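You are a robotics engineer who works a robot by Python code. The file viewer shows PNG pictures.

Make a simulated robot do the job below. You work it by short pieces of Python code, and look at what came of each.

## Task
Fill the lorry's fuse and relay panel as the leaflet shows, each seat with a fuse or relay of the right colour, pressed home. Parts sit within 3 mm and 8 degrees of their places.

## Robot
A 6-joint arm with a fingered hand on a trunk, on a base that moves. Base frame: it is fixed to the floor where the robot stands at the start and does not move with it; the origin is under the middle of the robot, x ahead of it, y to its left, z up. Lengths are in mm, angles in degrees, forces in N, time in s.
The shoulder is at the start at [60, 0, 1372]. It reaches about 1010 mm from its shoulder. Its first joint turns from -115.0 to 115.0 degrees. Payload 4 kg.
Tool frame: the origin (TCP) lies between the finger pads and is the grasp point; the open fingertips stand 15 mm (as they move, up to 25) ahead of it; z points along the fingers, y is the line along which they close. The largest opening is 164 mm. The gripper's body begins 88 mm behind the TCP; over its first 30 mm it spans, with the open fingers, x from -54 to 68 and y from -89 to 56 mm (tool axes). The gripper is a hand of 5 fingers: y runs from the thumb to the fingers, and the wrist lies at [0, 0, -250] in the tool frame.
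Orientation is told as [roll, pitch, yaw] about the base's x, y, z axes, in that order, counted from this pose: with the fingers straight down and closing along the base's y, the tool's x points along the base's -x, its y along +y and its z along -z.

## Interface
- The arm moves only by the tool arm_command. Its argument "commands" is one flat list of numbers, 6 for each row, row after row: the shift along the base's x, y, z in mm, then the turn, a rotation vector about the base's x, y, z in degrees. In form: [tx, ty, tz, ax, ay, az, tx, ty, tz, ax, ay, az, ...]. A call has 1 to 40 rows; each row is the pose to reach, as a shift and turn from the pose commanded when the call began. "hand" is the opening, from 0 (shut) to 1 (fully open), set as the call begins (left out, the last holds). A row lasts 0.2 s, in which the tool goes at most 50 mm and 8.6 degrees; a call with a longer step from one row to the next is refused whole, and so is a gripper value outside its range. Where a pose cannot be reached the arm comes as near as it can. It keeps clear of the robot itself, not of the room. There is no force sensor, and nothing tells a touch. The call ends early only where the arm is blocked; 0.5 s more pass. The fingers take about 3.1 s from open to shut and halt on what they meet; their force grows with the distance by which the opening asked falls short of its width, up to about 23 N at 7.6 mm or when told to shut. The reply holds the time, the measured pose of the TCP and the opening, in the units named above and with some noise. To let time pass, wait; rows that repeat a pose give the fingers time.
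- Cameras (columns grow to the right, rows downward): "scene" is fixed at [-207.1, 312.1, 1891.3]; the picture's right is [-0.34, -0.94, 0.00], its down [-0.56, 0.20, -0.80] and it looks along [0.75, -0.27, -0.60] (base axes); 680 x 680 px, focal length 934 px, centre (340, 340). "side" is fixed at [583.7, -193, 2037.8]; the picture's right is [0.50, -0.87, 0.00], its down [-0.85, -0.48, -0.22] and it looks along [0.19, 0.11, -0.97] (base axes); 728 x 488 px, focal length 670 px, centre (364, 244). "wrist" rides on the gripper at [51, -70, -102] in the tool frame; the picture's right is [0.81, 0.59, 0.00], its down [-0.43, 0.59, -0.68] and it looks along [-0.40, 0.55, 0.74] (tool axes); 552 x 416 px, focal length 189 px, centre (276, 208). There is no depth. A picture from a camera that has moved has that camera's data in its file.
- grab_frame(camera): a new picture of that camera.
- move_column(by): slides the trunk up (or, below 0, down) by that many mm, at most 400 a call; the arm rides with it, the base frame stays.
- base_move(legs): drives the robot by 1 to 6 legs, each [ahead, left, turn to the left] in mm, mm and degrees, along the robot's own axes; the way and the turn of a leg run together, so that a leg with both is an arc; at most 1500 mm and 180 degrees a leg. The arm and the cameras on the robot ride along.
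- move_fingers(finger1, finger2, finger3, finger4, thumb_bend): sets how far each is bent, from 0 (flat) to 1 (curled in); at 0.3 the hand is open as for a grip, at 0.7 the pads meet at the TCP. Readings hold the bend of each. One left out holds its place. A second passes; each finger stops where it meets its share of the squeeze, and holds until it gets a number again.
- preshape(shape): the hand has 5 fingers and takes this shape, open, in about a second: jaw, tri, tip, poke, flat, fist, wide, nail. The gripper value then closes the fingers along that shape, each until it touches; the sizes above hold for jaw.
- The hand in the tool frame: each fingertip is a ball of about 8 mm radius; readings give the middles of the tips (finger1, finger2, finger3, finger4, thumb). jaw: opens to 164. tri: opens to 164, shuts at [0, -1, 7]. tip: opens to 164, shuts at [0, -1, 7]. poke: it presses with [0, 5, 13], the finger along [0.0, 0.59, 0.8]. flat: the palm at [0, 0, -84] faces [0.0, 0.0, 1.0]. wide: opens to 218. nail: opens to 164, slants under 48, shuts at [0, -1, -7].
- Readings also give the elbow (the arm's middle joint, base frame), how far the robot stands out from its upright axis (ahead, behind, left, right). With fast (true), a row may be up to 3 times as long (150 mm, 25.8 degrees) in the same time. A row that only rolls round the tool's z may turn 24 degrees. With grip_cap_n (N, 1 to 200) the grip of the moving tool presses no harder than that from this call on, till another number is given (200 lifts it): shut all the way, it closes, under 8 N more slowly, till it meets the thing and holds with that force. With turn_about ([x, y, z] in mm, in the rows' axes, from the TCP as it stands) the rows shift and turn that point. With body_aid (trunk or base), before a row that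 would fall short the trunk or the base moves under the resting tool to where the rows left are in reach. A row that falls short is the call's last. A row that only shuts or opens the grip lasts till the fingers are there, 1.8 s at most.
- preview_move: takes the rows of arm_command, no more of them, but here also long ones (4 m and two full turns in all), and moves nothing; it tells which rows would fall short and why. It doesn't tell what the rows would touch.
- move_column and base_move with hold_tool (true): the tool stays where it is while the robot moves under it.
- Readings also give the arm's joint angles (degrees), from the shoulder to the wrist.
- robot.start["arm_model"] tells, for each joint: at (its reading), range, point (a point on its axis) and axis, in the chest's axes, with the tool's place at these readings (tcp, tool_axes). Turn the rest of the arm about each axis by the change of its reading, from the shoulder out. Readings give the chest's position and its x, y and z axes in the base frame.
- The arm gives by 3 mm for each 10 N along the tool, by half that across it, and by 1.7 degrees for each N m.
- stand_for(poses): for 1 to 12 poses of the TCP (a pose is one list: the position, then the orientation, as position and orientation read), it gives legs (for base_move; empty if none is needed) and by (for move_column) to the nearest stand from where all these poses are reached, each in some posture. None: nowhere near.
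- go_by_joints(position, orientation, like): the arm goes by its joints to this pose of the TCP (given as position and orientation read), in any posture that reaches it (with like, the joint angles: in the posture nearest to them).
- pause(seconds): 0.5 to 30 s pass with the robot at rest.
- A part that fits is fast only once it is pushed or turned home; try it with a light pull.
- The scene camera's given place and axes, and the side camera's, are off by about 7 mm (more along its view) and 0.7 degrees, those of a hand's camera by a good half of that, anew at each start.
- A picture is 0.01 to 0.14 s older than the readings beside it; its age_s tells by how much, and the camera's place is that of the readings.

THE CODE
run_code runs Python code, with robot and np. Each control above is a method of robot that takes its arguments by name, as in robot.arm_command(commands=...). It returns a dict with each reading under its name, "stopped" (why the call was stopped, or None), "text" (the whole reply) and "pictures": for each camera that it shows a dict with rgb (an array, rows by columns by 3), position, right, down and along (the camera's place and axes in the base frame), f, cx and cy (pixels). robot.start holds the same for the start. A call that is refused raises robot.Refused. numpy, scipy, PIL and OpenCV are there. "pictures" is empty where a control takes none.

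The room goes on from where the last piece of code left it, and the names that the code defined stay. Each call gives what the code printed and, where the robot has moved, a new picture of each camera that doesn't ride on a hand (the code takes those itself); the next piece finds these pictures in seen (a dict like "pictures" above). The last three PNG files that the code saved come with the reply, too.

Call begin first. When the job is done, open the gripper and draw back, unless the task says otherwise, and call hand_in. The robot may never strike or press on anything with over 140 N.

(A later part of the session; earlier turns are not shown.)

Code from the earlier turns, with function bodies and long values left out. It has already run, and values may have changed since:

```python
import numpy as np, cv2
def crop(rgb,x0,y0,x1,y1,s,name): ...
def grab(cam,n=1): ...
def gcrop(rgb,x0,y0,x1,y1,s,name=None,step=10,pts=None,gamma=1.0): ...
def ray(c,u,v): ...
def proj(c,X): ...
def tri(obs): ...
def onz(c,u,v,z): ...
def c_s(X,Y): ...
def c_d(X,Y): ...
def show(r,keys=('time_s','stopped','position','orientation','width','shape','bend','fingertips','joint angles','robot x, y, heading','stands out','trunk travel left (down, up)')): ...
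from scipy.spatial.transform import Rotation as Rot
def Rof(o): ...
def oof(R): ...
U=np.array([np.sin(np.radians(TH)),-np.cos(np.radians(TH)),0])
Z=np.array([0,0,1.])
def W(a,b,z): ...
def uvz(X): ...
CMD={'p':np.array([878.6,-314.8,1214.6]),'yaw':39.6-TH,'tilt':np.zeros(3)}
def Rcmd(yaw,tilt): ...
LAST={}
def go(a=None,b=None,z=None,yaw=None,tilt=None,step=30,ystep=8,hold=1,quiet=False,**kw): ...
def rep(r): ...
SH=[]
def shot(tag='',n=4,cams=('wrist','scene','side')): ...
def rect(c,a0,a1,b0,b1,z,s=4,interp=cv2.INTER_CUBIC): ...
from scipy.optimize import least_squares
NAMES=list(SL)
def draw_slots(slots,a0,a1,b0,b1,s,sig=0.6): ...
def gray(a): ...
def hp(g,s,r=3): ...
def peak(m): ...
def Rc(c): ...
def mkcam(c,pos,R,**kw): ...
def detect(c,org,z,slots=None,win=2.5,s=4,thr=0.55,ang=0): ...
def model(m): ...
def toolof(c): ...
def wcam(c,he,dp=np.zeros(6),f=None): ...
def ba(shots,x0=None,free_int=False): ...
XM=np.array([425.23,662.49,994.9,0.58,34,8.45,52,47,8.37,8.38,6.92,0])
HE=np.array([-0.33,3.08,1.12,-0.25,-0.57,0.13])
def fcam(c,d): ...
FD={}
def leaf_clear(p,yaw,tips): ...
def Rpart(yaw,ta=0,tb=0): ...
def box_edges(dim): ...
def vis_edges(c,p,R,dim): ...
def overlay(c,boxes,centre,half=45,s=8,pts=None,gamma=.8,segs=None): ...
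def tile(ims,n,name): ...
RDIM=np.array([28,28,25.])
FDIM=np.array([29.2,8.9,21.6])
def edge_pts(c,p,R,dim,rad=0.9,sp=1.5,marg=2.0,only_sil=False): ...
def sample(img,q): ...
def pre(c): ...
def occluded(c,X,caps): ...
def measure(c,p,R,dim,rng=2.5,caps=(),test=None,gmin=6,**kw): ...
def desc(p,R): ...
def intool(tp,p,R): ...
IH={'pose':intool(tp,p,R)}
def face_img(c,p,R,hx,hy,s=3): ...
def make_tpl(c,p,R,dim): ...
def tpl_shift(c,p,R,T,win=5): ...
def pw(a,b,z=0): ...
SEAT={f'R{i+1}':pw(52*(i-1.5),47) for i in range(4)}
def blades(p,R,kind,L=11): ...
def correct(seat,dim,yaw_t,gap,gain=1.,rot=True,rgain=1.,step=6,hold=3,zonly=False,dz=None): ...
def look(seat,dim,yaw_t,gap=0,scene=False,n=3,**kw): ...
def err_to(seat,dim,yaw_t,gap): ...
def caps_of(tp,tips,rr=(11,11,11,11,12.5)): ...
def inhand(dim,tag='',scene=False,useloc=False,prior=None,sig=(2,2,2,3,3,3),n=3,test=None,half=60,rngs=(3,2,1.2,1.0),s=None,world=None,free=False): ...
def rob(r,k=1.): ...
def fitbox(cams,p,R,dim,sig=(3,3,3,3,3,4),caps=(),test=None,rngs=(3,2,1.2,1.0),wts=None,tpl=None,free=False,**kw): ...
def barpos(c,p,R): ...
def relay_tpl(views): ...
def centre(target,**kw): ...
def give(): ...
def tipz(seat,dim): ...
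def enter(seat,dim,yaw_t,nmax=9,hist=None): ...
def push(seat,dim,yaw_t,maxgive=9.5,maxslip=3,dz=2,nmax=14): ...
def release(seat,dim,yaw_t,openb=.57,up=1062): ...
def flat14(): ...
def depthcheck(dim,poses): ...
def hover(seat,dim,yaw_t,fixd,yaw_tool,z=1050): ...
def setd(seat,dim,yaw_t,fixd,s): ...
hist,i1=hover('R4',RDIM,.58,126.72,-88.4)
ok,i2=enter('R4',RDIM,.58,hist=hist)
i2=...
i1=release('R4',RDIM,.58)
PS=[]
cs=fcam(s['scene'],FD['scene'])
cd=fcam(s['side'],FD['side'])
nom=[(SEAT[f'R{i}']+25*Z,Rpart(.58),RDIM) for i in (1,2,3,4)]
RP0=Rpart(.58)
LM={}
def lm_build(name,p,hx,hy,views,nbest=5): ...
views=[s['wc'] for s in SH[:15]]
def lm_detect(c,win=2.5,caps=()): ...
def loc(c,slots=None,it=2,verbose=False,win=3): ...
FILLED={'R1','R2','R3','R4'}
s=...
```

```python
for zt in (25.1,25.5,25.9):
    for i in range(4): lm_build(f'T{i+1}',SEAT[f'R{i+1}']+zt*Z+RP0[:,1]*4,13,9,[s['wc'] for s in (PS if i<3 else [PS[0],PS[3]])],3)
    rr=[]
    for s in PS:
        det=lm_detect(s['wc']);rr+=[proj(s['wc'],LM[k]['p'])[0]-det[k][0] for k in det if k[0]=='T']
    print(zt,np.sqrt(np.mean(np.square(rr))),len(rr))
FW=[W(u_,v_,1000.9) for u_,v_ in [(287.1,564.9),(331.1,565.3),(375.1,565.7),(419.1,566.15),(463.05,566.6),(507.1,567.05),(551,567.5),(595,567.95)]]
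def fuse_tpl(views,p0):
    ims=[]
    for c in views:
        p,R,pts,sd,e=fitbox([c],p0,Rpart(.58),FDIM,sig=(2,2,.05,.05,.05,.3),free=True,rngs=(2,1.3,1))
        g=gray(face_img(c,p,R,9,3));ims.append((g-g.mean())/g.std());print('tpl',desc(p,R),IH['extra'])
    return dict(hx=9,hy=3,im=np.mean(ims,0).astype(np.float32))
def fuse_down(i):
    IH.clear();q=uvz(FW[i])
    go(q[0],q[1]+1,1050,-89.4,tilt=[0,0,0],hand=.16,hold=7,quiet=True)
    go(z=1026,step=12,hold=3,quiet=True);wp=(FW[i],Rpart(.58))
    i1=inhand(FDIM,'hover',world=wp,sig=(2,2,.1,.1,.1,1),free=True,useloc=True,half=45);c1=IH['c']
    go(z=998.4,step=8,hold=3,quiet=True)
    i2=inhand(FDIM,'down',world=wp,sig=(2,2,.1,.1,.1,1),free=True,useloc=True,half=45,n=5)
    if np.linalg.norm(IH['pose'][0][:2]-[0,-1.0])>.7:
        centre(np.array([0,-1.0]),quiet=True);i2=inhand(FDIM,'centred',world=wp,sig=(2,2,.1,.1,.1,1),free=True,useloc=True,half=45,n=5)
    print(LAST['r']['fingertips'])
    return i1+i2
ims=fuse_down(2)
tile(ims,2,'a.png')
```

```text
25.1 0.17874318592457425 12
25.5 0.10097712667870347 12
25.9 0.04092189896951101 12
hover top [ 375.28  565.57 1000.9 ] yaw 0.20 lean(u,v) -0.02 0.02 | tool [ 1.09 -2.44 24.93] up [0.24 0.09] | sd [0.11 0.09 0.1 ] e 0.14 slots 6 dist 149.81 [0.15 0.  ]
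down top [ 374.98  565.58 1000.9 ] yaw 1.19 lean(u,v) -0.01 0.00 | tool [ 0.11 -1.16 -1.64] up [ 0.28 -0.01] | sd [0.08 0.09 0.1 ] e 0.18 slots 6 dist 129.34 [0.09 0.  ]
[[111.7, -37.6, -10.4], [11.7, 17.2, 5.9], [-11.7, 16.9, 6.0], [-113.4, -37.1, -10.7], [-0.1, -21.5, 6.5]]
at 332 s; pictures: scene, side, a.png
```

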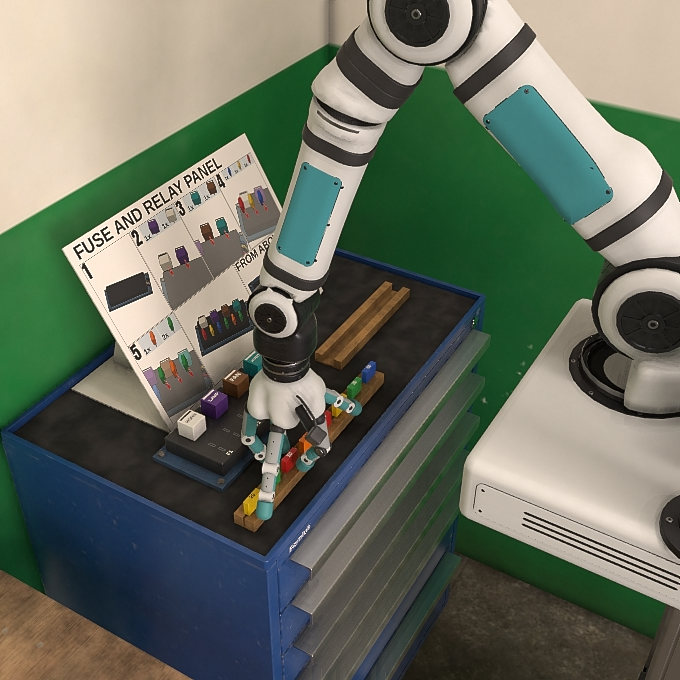

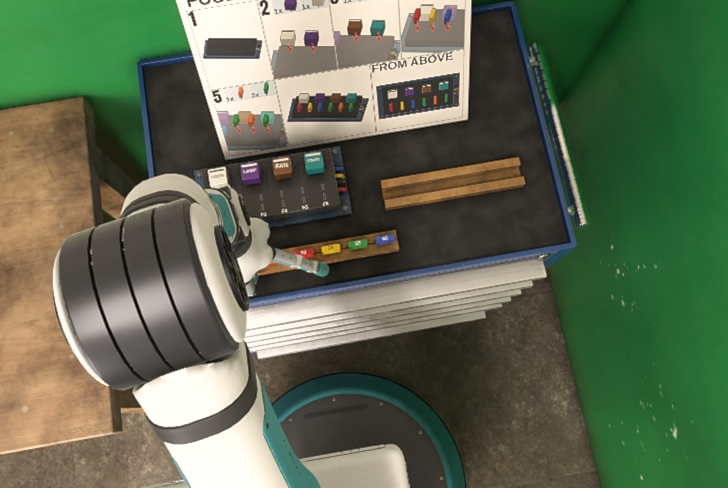

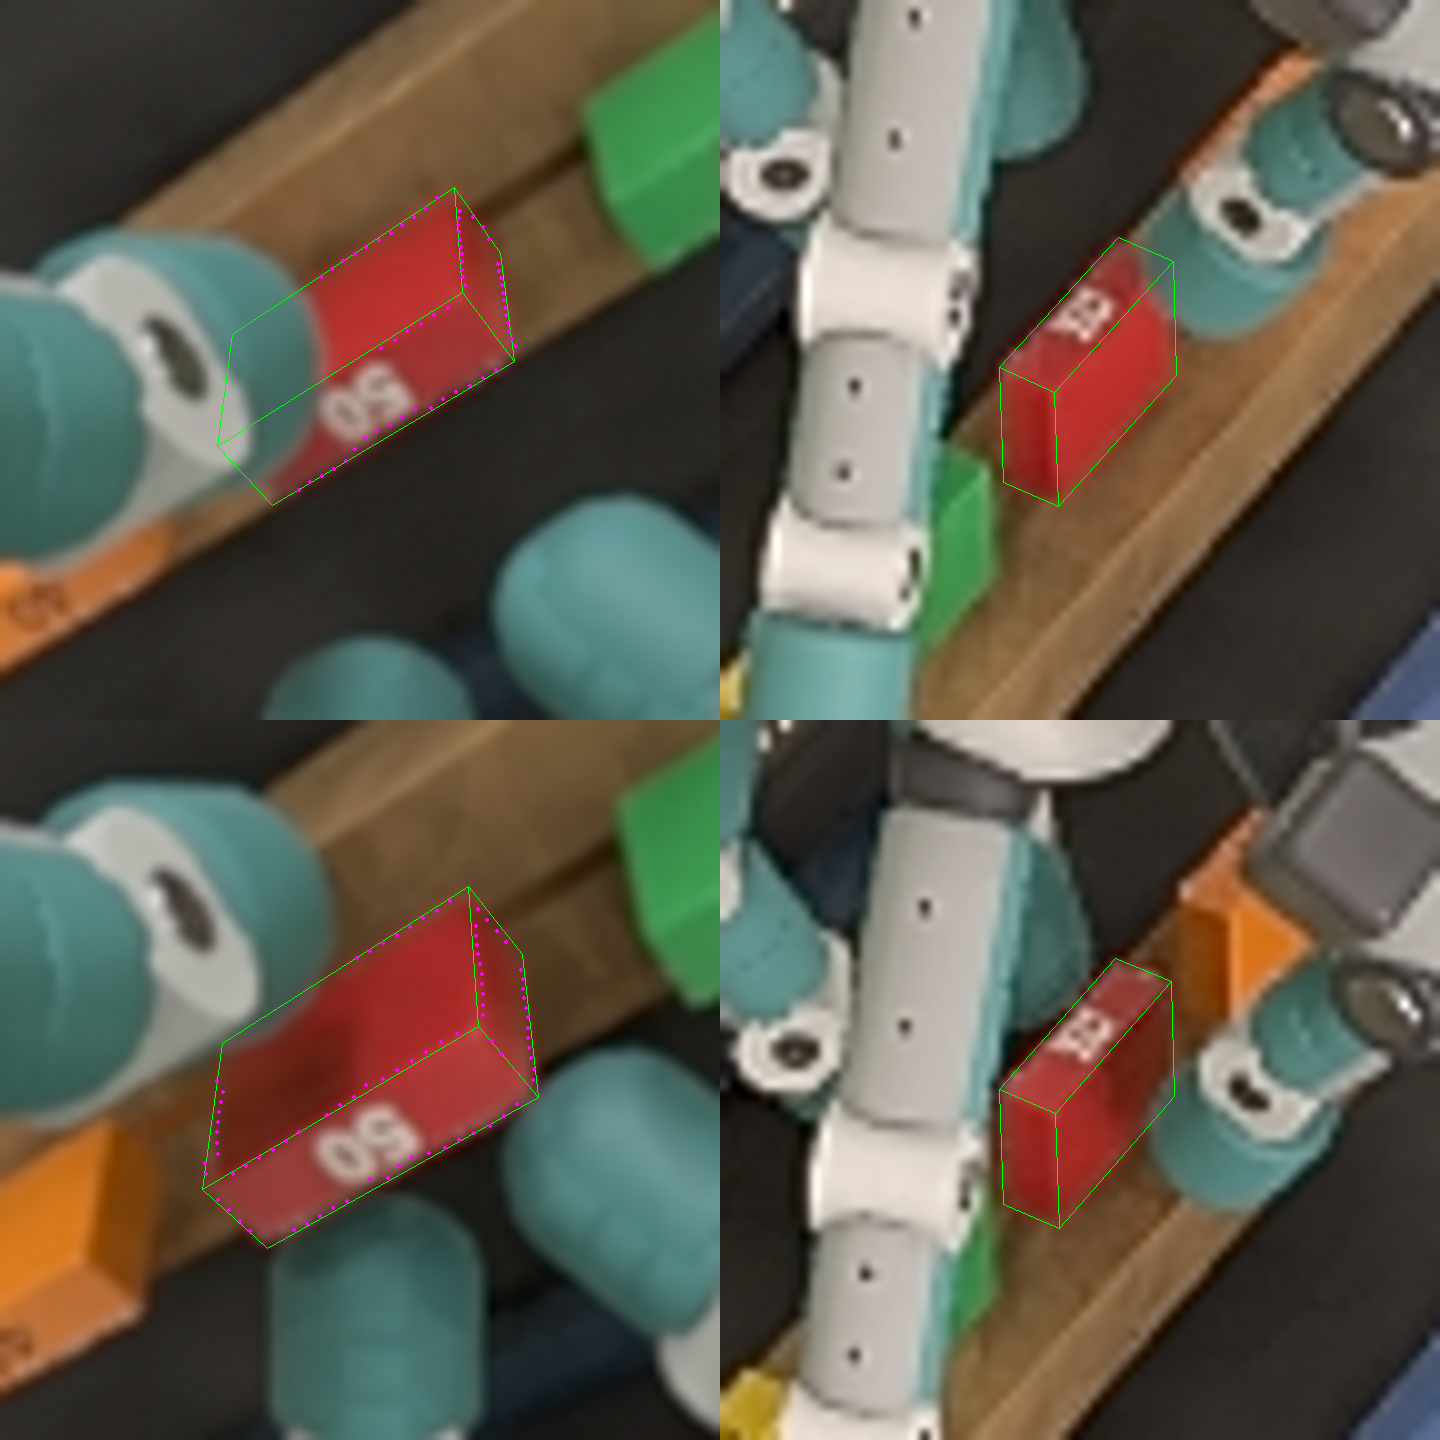

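```python
def fuse_grip():
    g=gray(face_img(IH['c'],IH['praw'],Rpart(.58),9,3));IH['tpl']=dict(hx=9,hy=3,im=g)
    r=go(hand=0,hold=6);print(r['bend'],r['fingertips'])
    i1=inhand(FDIM,'shut',useloc=True,half=45)
    go(z=1015,step=4,hold=0,quiet=True);r=go(z=1045,step=12,hold=2);print(r['bend'],r['fingertips'])
    i2=inhand(FDIM,'lifted',useloc=True,half=45)
    return i1+i2
ims=fuse_grip()
tile(ims,2,'a.png')
```

```text
t335 cmd [375.1 566.7 998.4] yaw -89.4 err [-0.35  0.29  1.6 ] [-0.   0.1  0.1] w 8.1 chest z 1373.4
[0.27, 0.69, 0.69, 0.22, 0.69] [[88.7, -29.8, 4.6], [5.7, 10.2, 5.6], [-6.3, 10.2, 6.1], [-95.1, -31.3, 2.8], [0.8, -8.9, 6.2]]
shut top [ 375.91  567.86 1000.39] yaw 3.13 lean(u,v) 0.16 0.89 | tool [-0.78  1.42 -1.22] up [0.07 0.82] | sd [0.26 0.4  0.55] e 0.14 slots 6 dist 131.34 []
t337 cmd [ 375.1  566.7 1045. ] yaw -89.4 err [-0.01 -0.25  0.9 ] [-0.   0.2  0.1] w 7.7 chest z 1373.4
[0.27, 0.69, 0.69, 0.26, 0.69] [[88.7, -29.8, 4.6], [5.7, 10.2, 5.6], [-6.3, 10.2, 6.1], [-90.6, -29.3, 4.5], [0.8, -8.9, 6.2]]
lifted top [ 376.56  568.74 1045.23] yaw 4.30 lean(u,v) 1.95 -1.12 | tool [-1.36  2.11  0.11] up [-1.79 -1.15] | sd [0.22 0.33 0.47] e 0.13 slots 8 dist 132.93 []
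at 337 s; pictures: scene, side, a.png
```

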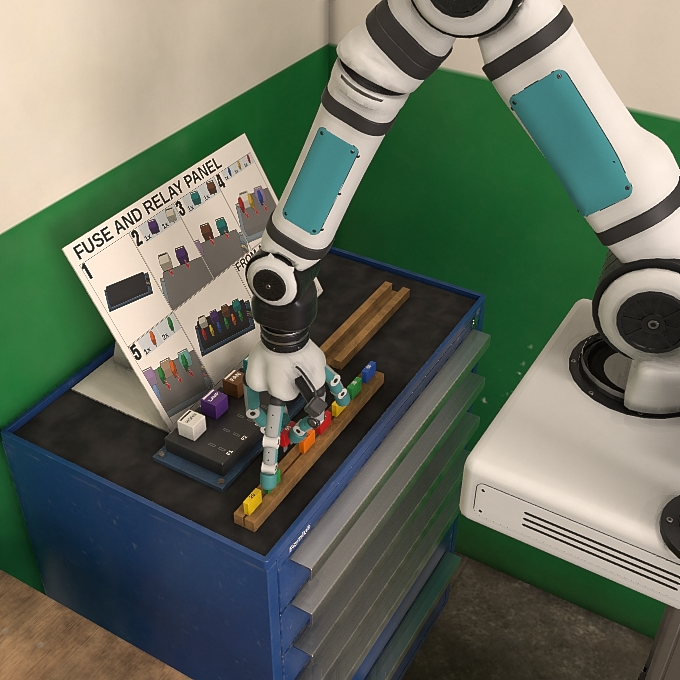

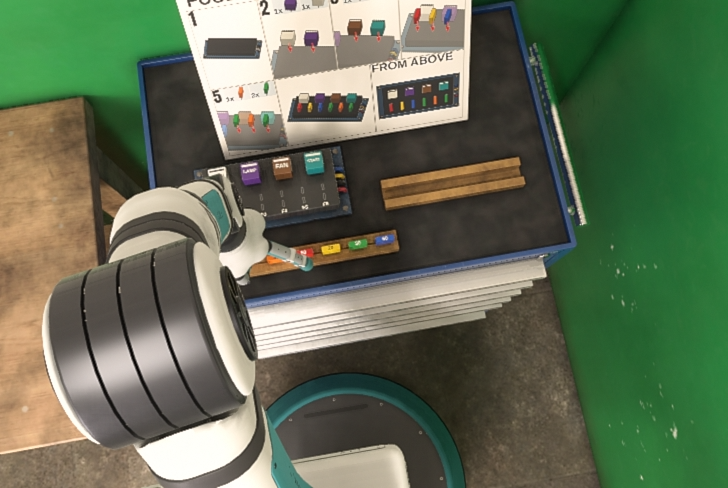

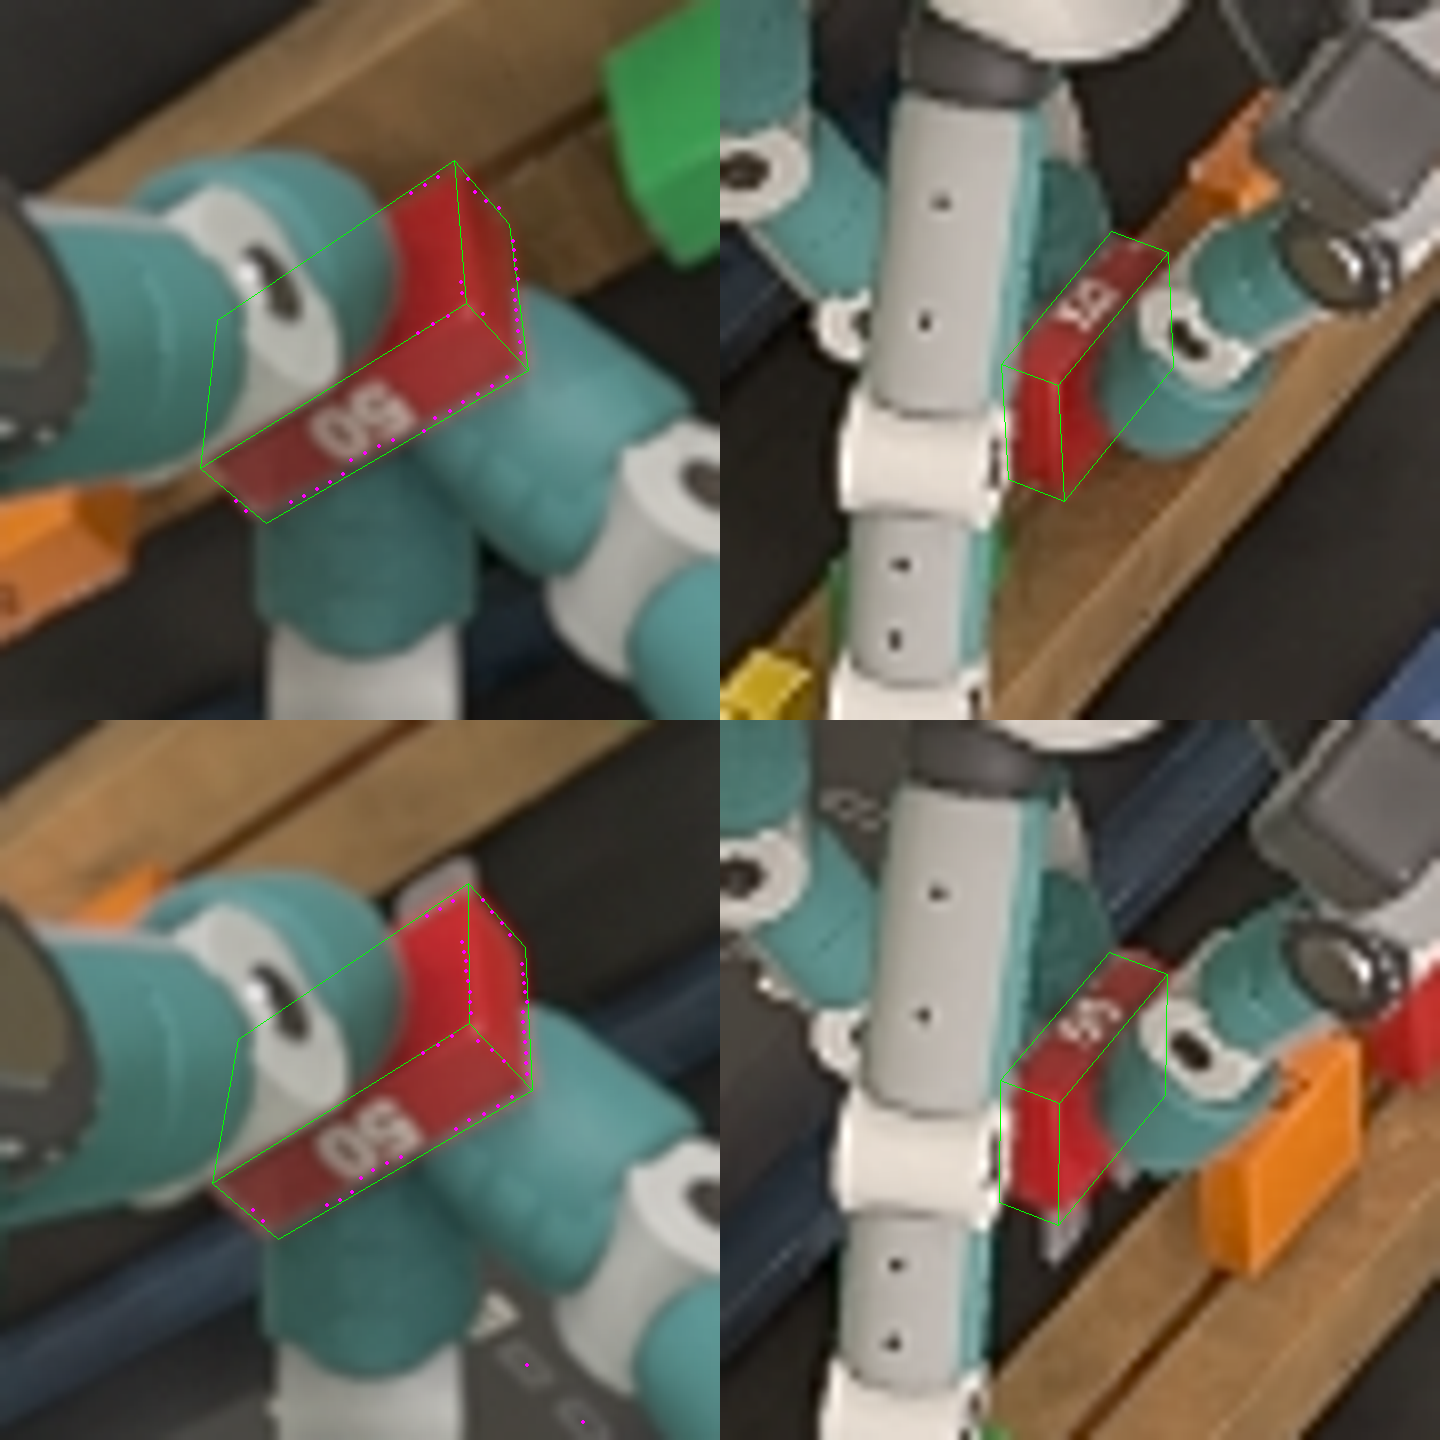

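```python
def occluded(c,X,caps):
    o=c['position'];bad=np.zeros(len(X),bool);d=X-o;L=np.linalg.norm(d,axis=1);d=d/L[:,None]
    for S,rr in caps:
        t=(S-o)@d.T;dist=np.linalg.norm(o+d*t[:,None]-S,axis=1)
        bad|=(dist<rr)&(t-np.sqrt(np.clip(rr**2-dist**2,0,None))<L-2.5)
    return bad
_caps=caps_of
def caps_of(tp,tips,rr=(10,9.5,9.5,10,10.5)): return _caps(tp,tips,rr)
def chroma(a): a=np.asarray(a,float);return (a-a.mean())/(a.mean()+12)
def mktest(ref):
    r0=chroma(ref);n0=np.linalg.norm(r0)
    def like(a):
        x=chroma(a);n=np.linalg.norm(x);return n>.4*n0 and x@r0/(n*n0+1e-9)>.9
    def like2(a):
        x=chroma(a);n=np.linalg.norm(x);return n>.7*n0 and x@r0/(n*n0+1e-9)>.95
    return lambda i,o,sil: like(i) and ((not like2(o)) if sil else like(o))
def setcolour():
    im=face_img(IH['c'],IH['praw'],IH['R'],12,2.5).reshape(-1,3);ref=np.median(im,0);IH['test']=mktest(ref);print('colour',ref)
FBL=12.7
def xcam(c,tp,tq):
    A=tq[1]@tp[1].T;d=mkcam(c,tq[0]+A@(c['position']-tp[0]),A@Rc(c));return d
def multifit(dim,shots,show=True):
    L=[loc(s['wrist']) for s in shots];tq=L[-1][1];cams=[L[-1][0]]
    for s,(c,tp,det) in zip(shots,L): cams.append(xcam(fcam(s['scene'],FD['scene']),tp,tq))
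    for s,(c,tp,det) in list(zip(shots,L))[:-1]: cams.append(xcam(c,tp,tq))
    n=len(shots);wts=[.7]+[1]*n+[.5]*(n-1)
    caps=caps_of(tq,shots[-1]['r']['fingertips']);pt,Rt=IH['pose'];p,R=tq[0]+tq[1]@pt,tq[1]@Rt
    for it in range(2):
        p,R,pts,sd,e=fitbox(cams,p,R,dim,sig=(2,2,2,3,3,3),caps=caps,test=IH.get('test'),rngs=(1.8,1.3,1,1),wts=wts,free=True,tpl=IH.get('tpl'))
    IH['pose']=intool(tq,p,R);Q=IH['pose'][1];IH['ref']=IH['pose']
    print('multi: tool',IH['pose'][0],'up',Q[:2,2]*57.3,'yaw',round(np.degrees(np.arctan2(-Q[1,0],-Q[0,0])),2),'sd',sd[:6],'e',round(e,2),'slots',[len(l[2]) for l in L],IH['extra'])
    sg=blades(p,R,'F',FBL)
    return [overlay(c,[(p,R,dim)],p-15*Z,35 if c['f']<300 else 21,7 if c['f']<300 else 11.6,pt_,gamma=.65,segs=sg) for c,pt_ in list(zip(cams,pts))[:n+2]]
setcolour()
def fuse_views(a=420,b=650,z=1058):
    out=[]
    for yw in (-90,-68,-48,-30):
        go(a,b,z,yw,step=20,hold=4,quiet=True);out.append(shot('fv',6,cams=('wrist','scene')))
    return out
go(z=1058,hold=0,quiet=True)
for i in range(3):
    r=robot.move_fingers(finger1=0,finger4=0.2)
    if r['bend'][0]<.04: break
r=robot.pause(seconds=.5);print(r['bend'],r['fingertips'])
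FV=fuse_views()
ims=multifit(FDIM,FV)
tile(ims,3,'a.png')
```

```text
colour [123.  37.  34.]
[0.07, 0.69, 0.69, 0.2, 0.69] [[110.6, -35.3, -9.8], [6.1, 9.1, 5.6], [-6.3, 8.8, 5.7], [-98.3, -31.4, 0.1], [0.8, -8.9, 6.2]]
multi: tool [-0.31  0.42 -2.32] up [-0.91 -0.47] yaw -1.9 sd [0.06 0.11 0.13 0.38 0.37 0.36] e 0.12 slots [12, 12, 16, 16] [ 0.22 -0.16  0.17 -0.09 -0.01 -0.15 -0.22  0.01  0.21]
at 348 s; pictures: scene, side, a.png
```

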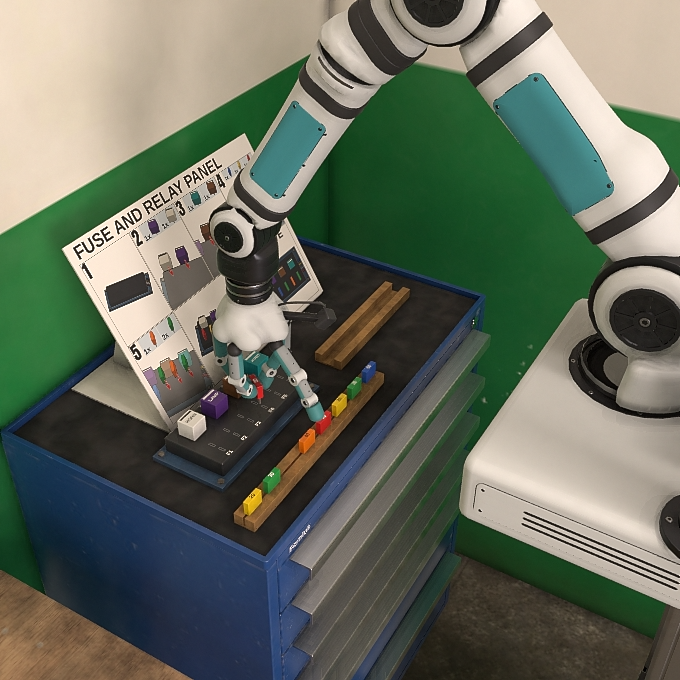

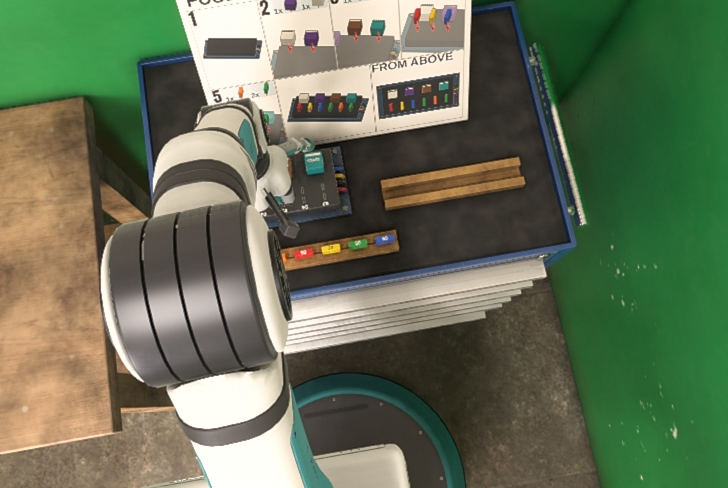

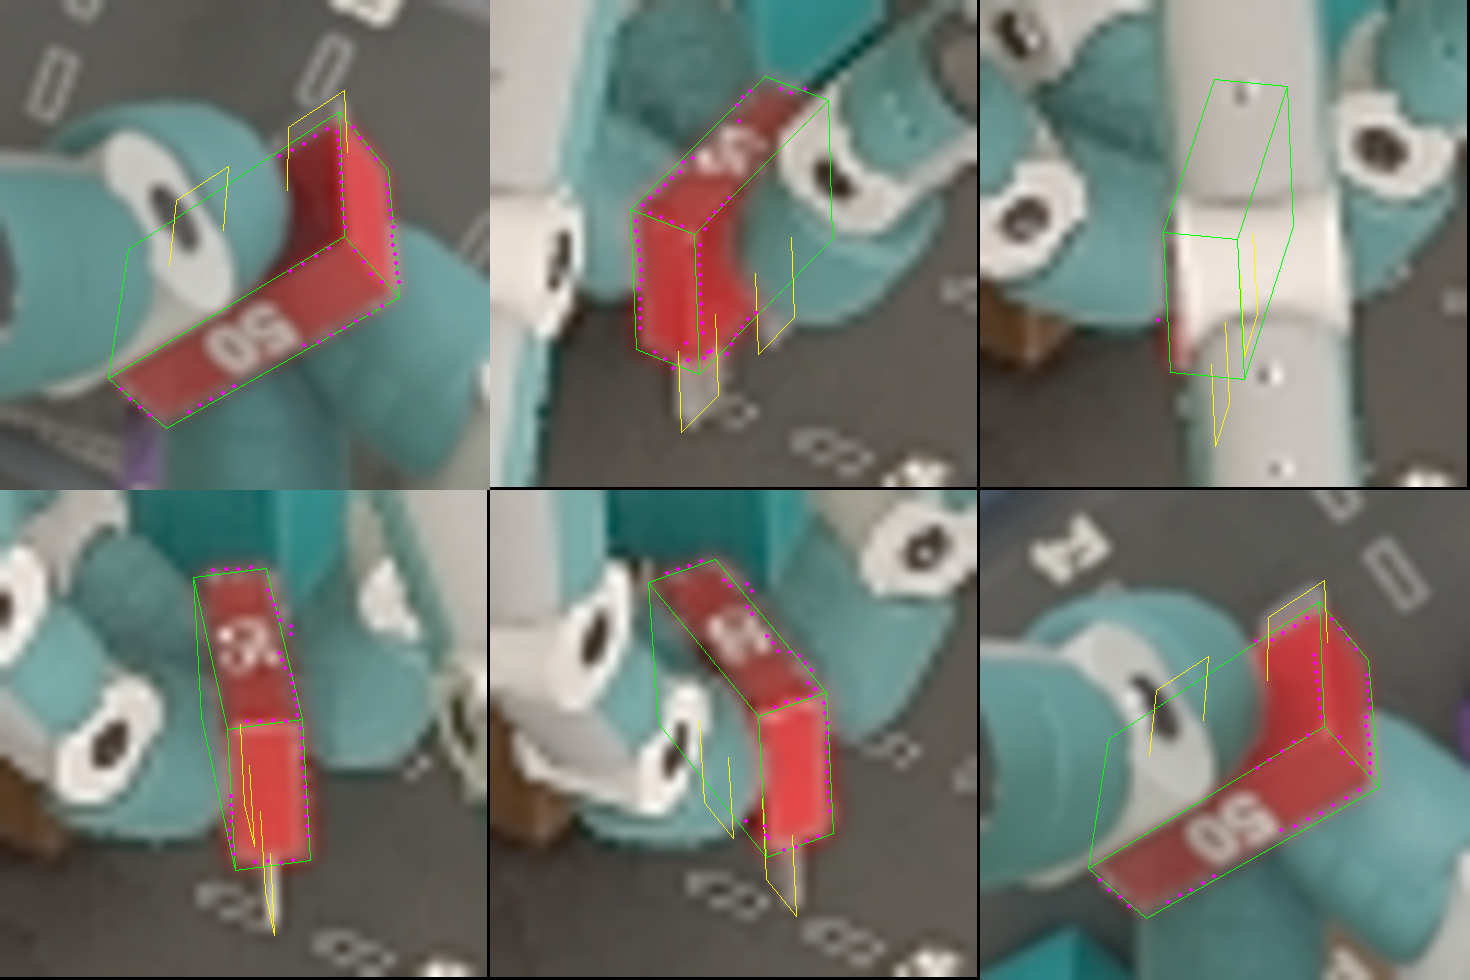

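```python
BL=12.5
def lookf(seat,n=3,s=None):
    s=s or shot('f',n,cams=('wrist','scene'));c,tp,det=loc(s['wrist'])
    if tp is None: raise RuntimeError('no landmarks')
    pt,Rt=IH['ref'];p0,R0_=tp[0]+tp[1]@pt,tp[1]@Rt;caps=caps_of(tp,s['r']['fingertips']);cs=fcam(s['scene'],FD['scene'])
    p,R,pts,sd,e=fitbox([c],p0,R0_,FDIM,sig=(.7,.7,1,2,2,2),caps=caps,test=IH.get('test'),rngs=(1.8,1.3,1),free=True,tpl=IH.get('tpl'))
    IH.update(c=c,cs=cs,p=p0,R=R0_,praw=p,Rraw=R,tp=tp,det=det,pose=intool(tp,p,R))
    e,rv,tip=err_to(seat,FDIM,90.58,0);tip2=p-R[:,2]*(FDIM[2]+BL)
    print('cmd',uvz(CMD['p']),'| tip-seat',-e,'rot',-rv,'| give %.1f'%give(),'| seen: top',uvz(p-p0),'tip',uvz(tip2-tip),'rot',uvz(Rot.from_matrix(R@R0_.T).as_rotvec(degrees=True)),'n',len(det))
    return [overlay(c,[(p0,R0_,FDIM)],p-15*Z,45,8,pts[0]+[v[0] for v in det.values()],gamma=.65,segs=blades(p0,R0_,'F',BL)),overlay(cs,[(p0,R0_,FDIM)],p-10*Z,36,10,gamma=.65,segs=blades(p0,R0_,'F',BL))]
def hoverf(seat):
    Q=Rcmd(0,np.zeros(3))@IH['ref'][1];rv=Rot.from_matrix(Rpart(90.58)@Q.T).as_rotvec(degrees=True)
    yaw=rv[2];tilt=np.r_[rv[:2],0];Rt=Rcmd(yaw,tilt);tipt=IH['ref'][0]-IH['ref'][1][:,2]*(FDIM[2]+BL)
    q=uvz(SEAT[seat]-Rt@tipt);go(q[0],q[1],1058,yaw,tilt=tilt,step=20,hold=1,quiet=True)
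    go(z=q[2]+14,step=8,hold=3,quiet=True);lookf(seat)
    correct(seat,FDIM,90.58,6.5,rgain=.8,gain=.8);hist=[]
    for i in range(2):
        ims=lookf(seat);e=err_to(seat,FDIM,90.58,0)[0];q=uvz(CMD['p']);hist.append(q[:2]+e[:2])
        if i==0: go(*(q[:2]+.6*e[:2]),q[2]+e[2]+4,hold=3,quiet=True)
    print(IH['locsd'],IH['locres'])
    return hist[:-1],ims
hist,ims=hoverf('F1')
tile(ims+[cv2.resize(SH[-1]['wrist']['rgb'],None,fx=1.3,fy=1.3)],2,'a.png')
```

```text
cmd [ 340.67  661.34 1040.68] | tip-seat [ 0.7   1.71 13.96] rot [-0.25 -0.01 -0.42] | give -0.0 | seen: top [ 0.19 -0.19  0.27] tip [-0.64  0.46  0.28] rot [ 1.08  1.41 -1.65] n 12
cmd [ 340.12  659.87 1034.71] | tip-seat [ 0.4  -1.12  7.86] rot [-0.26 -0.1   0.06] | give -0.2 | seen: top [ 0.12 -0.13  0.16] tip [-0.7   0.44  0.17] rot [ 0.94  1.37 -1.65] n 12
cmd [ 339.88  660.54 1030.85] | tip-seat [ 0.72 -0.48  3.94] rot [-0.28 -0.06  0.07] | give -0.2 | seen: top [ 0.03 -0.08  0.05] tip [-0.68  0.42  0.06] rot [ 0.83  1.2  -1.52] n 10
[0.07 0.08 0.13] {'F2a': [0.03, -0.01], 'F3a': [-0.03, -0.02], 'F3b': [-0.0, -0.07], 'F4a': [0.01, -0.02], 'F4b': [0.0, -0.02], 'L1': [-0.03, 0.03], 'L2': [0.01, 0.06], 'L3': [-0.04, 0.04], 'T2': [0.07, 0.11], 'T3': [0.06, -0.01]}
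at 353 s; pictures: scene, side, a.png
```

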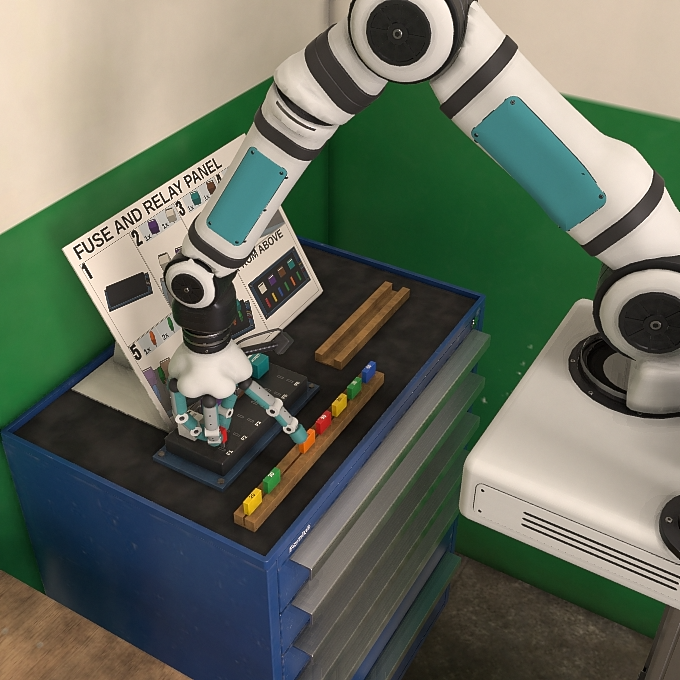

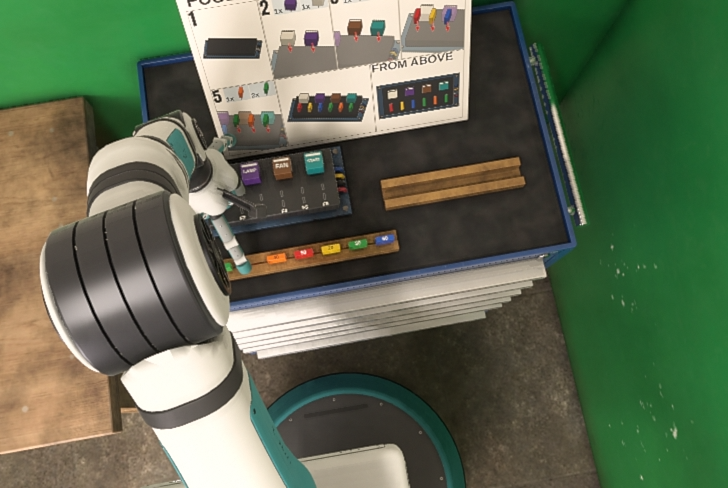

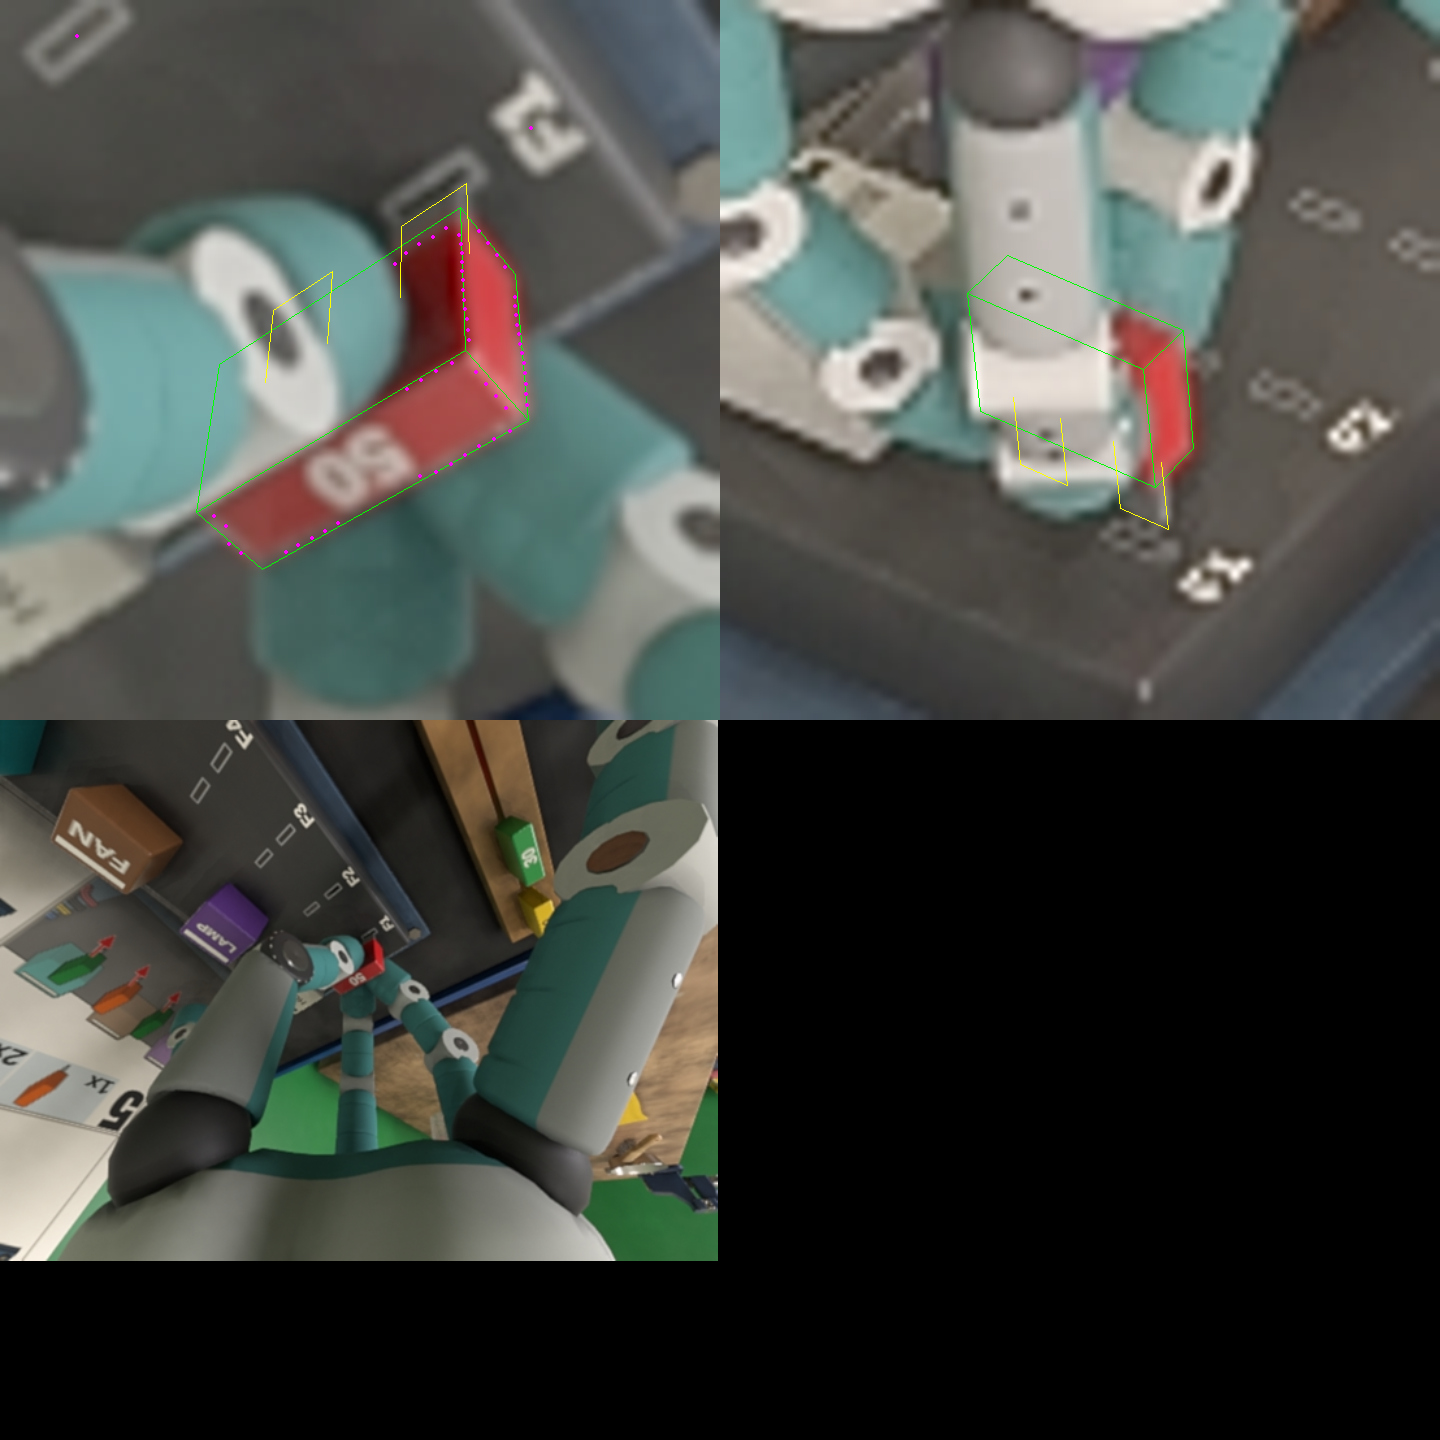

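```python
def enterf(seat,hist,nmax=10):
    for k in range(nmax):
        e=err_to(seat,FDIM,90.58,0)[0];q=uvz(CMD['p']);tz=-e[2]
        if tz>.4 or not hist: hist.append(q[:2]+e[:2])
        t=np.mean(hist[-5:],0)
        go(t[0],t[1],q[2]-(1.3 if tz>2 else 1.0),hold=2,quiet=True)
        ims=lookf(seat);tz=tipz(seat,FDIM)
        if tz<-2.6: print('entered');return True,ims
        if give()>(2.0 if tz>-.9 else 3): print('blocked');return False,ims
    return False,ims
ok,ims=enterf('F1',hist)
tile(ims,2,'a.png')
```

```text
cmd [ 339.43  661.   1029.55] | tip-seat [ 0.12 -0.12  2.93] rot [-0.33 -0.04  0.08] | give 0.1 | seen: top [ 0.18 -0.17  0.24] tip [-0.56  0.6   0.25] rot [ 1.28  1.26 -1.84] n 11
cmd [ 339.39  661.04 1028.25] | tip-seat [ 0.11 -0.84  1.8 ] rot [-0.25 -0.1   0.07] | give 0.2 | seen: top [ 0.14 -0.15  0.19] tip [-0.64  0.46  0.2 ] rot [ 1.02  1.32 -1.65] n 11
cmd [ 339.37  661.25 1027.25] | tip-seat [-0.42 -0.63  0.91] rot [-0.26 -0.01  0.09] | give 0.3 | seen: top [ 0.18 -0.17  0.25] tip [-0.55  0.58  0.26] rot [ 1.24  1.24 -1.76] n 11
cmd [ 339.45  661.38 1026.25] | tip-seat [-0.07  0.14 -0.11] rot [-0.25  0.01  0.11] | give 0.3 | seen: top [ 0.2  -0.19  0.27] tip [-0.56  0.53  0.28] rot [ 1.18  1.28 -1.73] n 11
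cmd [ 339.45  661.38 1025.25] | tip-seat [-0.14 -0.66 -0.98] rot [-0.27  0.03  0.1 ] | give 0.4 | seen: top [ 0.13 -0.15  0.16] tip [-0.46  0.49  0.17] rot [ 1.06  1.   -1.76] n 11
cmd [ 339.45  661.38 1024.25] | tip-seat [-0.04  0.07 -1.74] rot [-0.29  0.01  0.13] | give 0.7 | seen: top [ 0.21 -0.14  0.18] tip [-0.96  0.36  0.2 ] rot [ 0.82  1.96 -0.64] n 10
cmd [ 339.45  661.38 1023.25] | tip-seat [ 0.02  0.07 -1.74] rot [-0.29  0.02  0.13] | give 1.7 | seen: top [ 0.23 -0.15  0.19] tip [-0.97  0.36  0.21] rot [ 0.85  2.01 -0.58] n 10
cmd [ 339.45  661.38 1022.25] | tip-seat [-0.3  -0.25 -3.11] rot [-0.3  -0.02  0.14] | give 1.3 | seen: top [ 0.24 -0.18  0.32] tip [-0.61  0.54  0.33] rot [ 1.2   1.43 -0.51] n 10
entered
at 358 s; pictures: scene, side, a.png
```

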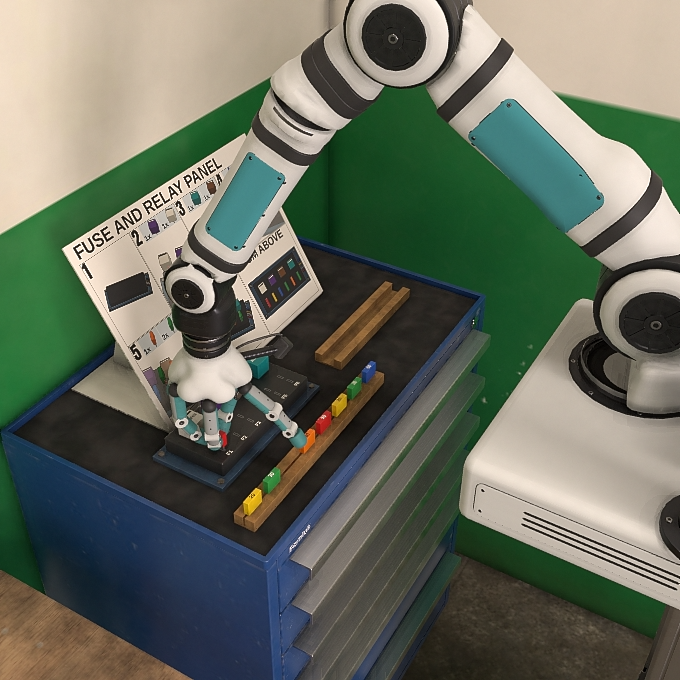

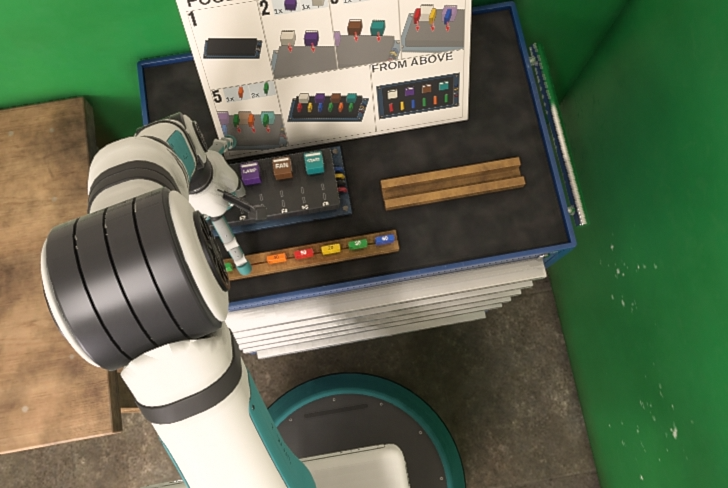

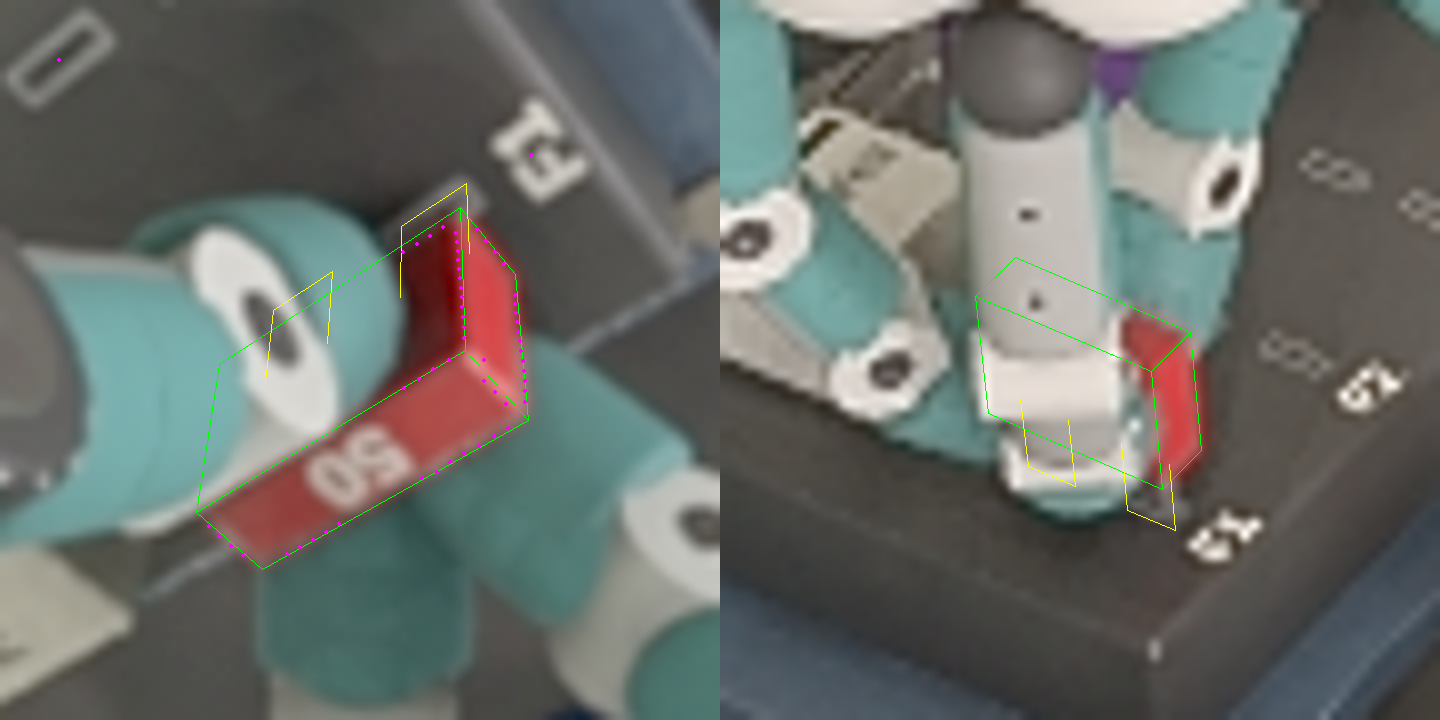

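```python
def pushf(seat,maxgive=8,dz=2,nmax=14):
    for k in range(nmax):
        go(z=uvz(CMD['p'])[2]-dz,hold=2,quiet=True)
        ims=lookf(seat);d=uvz(IH['praw']-IH['p']);rot=np.linalg.norm(Rot.from_matrix(IH['Rraw']@IH['R'].T).as_rotvec(degrees=True))
        if give()>maxgive: print('give limit');break
        if np.linalg.norm(d)>2.5 or rot>7: print('slip');break
        if tipz(seat,FDIM)<-14.5: print('deep');break
    print(LAST['r']['fingertips']);return ims
ims=pushf('F1')
tile(ims,2,'a.png')
```

```text
cmd [ 339.45  661.38 1020.25] | tip-seat [-0.59 -0.12 -4.08] rot [-0.29 -0.09  0.11] | give 2.3 | seen: top [ 0.14 -0.14  0.3 ] tip [-0.42  0.33  0.31] rot [ 0.8   0.95 -0.4 ] n 10
cmd [ 339.45  661.38 1018.25] | tip-seat [-0.42 -0.16 -6.76] rot [-0.32 -0.08  0.13] | give 1.7 | seen: top [ 0.26 -0.13  0.33] tip [-0.46  0.38  0.33] rot [ 0.85  1.2  -0.25] n 10
cmd [ 339.45  661.38 1016.25] | tip-seat [-0.62  0.14 -7.4 ] rot [-0.25 -0.03  0.14] | give 3.0 | seen: top [ 0.23 -0.08  0.5 ] tip [-0.45  0.2   0.51] rot [ 0.46  1.14 -0.33] n 10
cmd [ 339.45  661.38 1014.25] | tip-seat [-0.6   0.3  -8.74] rot [-0.18 -0.08  0.12] | give 3.7 | seen: top [ 0.17 -0.    0.65] tip [-0.77  0.03  0.66] rot [ 0.05  1.57 -0.09] n 10
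cmd [ 339.45  661.38 1012.25] | tip-seat [-0.59  0.37 -9.28] rot [-0.15 -0.08  0.12] | give 5.1 | seen: top [0.17 0.04 0.66] tip [ 0.5  -0.11  0.66] rot [-0.25 -0.56 -0.16] n 10
cmd [ 339.45  661.38 1010.25] | tip-seat [ -0.6    0.42 -12.07] rot [-0.14 -0.07  0.12] | give 4.3 | seen: top [ 0.3  -0.01  0.75] tip [-0.15 -0.3   0.76] rot [-0.49  0.77  0.06] n 10
cmd [ 339.45  661.38 1008.25] | tip-seat [ -0.26   0.48 -13.85] rot [-0.2  -0.02  0.15] | give 4.6 | seen: top [ 0.24 -0.03  0.75] tip [-0.58 -0.35  0.76] rot [-0.55  1.37 -0.01] n 10
cmd [ 339.45  661.38 1006.25] | tip-seat [ -0.4    0.44 -14.07] rot [-0.13 -0.01  0.1 ] | give 6.4 | seen: top [0.17 0.03 0.8 ] tip [-0.34 -0.22  0.81] rot [-0.42  0.84 -0.13] n 10
cmd [ 339.45  661.38 1004.25] | tip-seat [ -0.26   0.61 -14.5 ] rot [ 0.07 -0.04  0.14] | give 7.9 | seen: top [ 0.19 -0.06  1.17] tip [-0.82 -0.3   1.18] rot [-0.4   1.69 -0.36] n 10
cmd [ 339.45  661.38 1002.25] | tip-seat [ -0.56   0.7  -14.93] rot [ 0.12 -0.08  0.1 ] | give 9.5 | seen: top [ 0.24 -0.02  1.34] tip [-0.57 -0.3   1.35] rot [-0.48  1.35 -0.08] n 9
give limit
[[110.6, -35.3, -9.8], [7.2, 9.0, 5.1], [-6.0, 9.7, 5.1], [-98.3, -31.4, 0.1], [0.8, -8.9, 6.2]]
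at 365 s; pictures: scene, side, a.png
```

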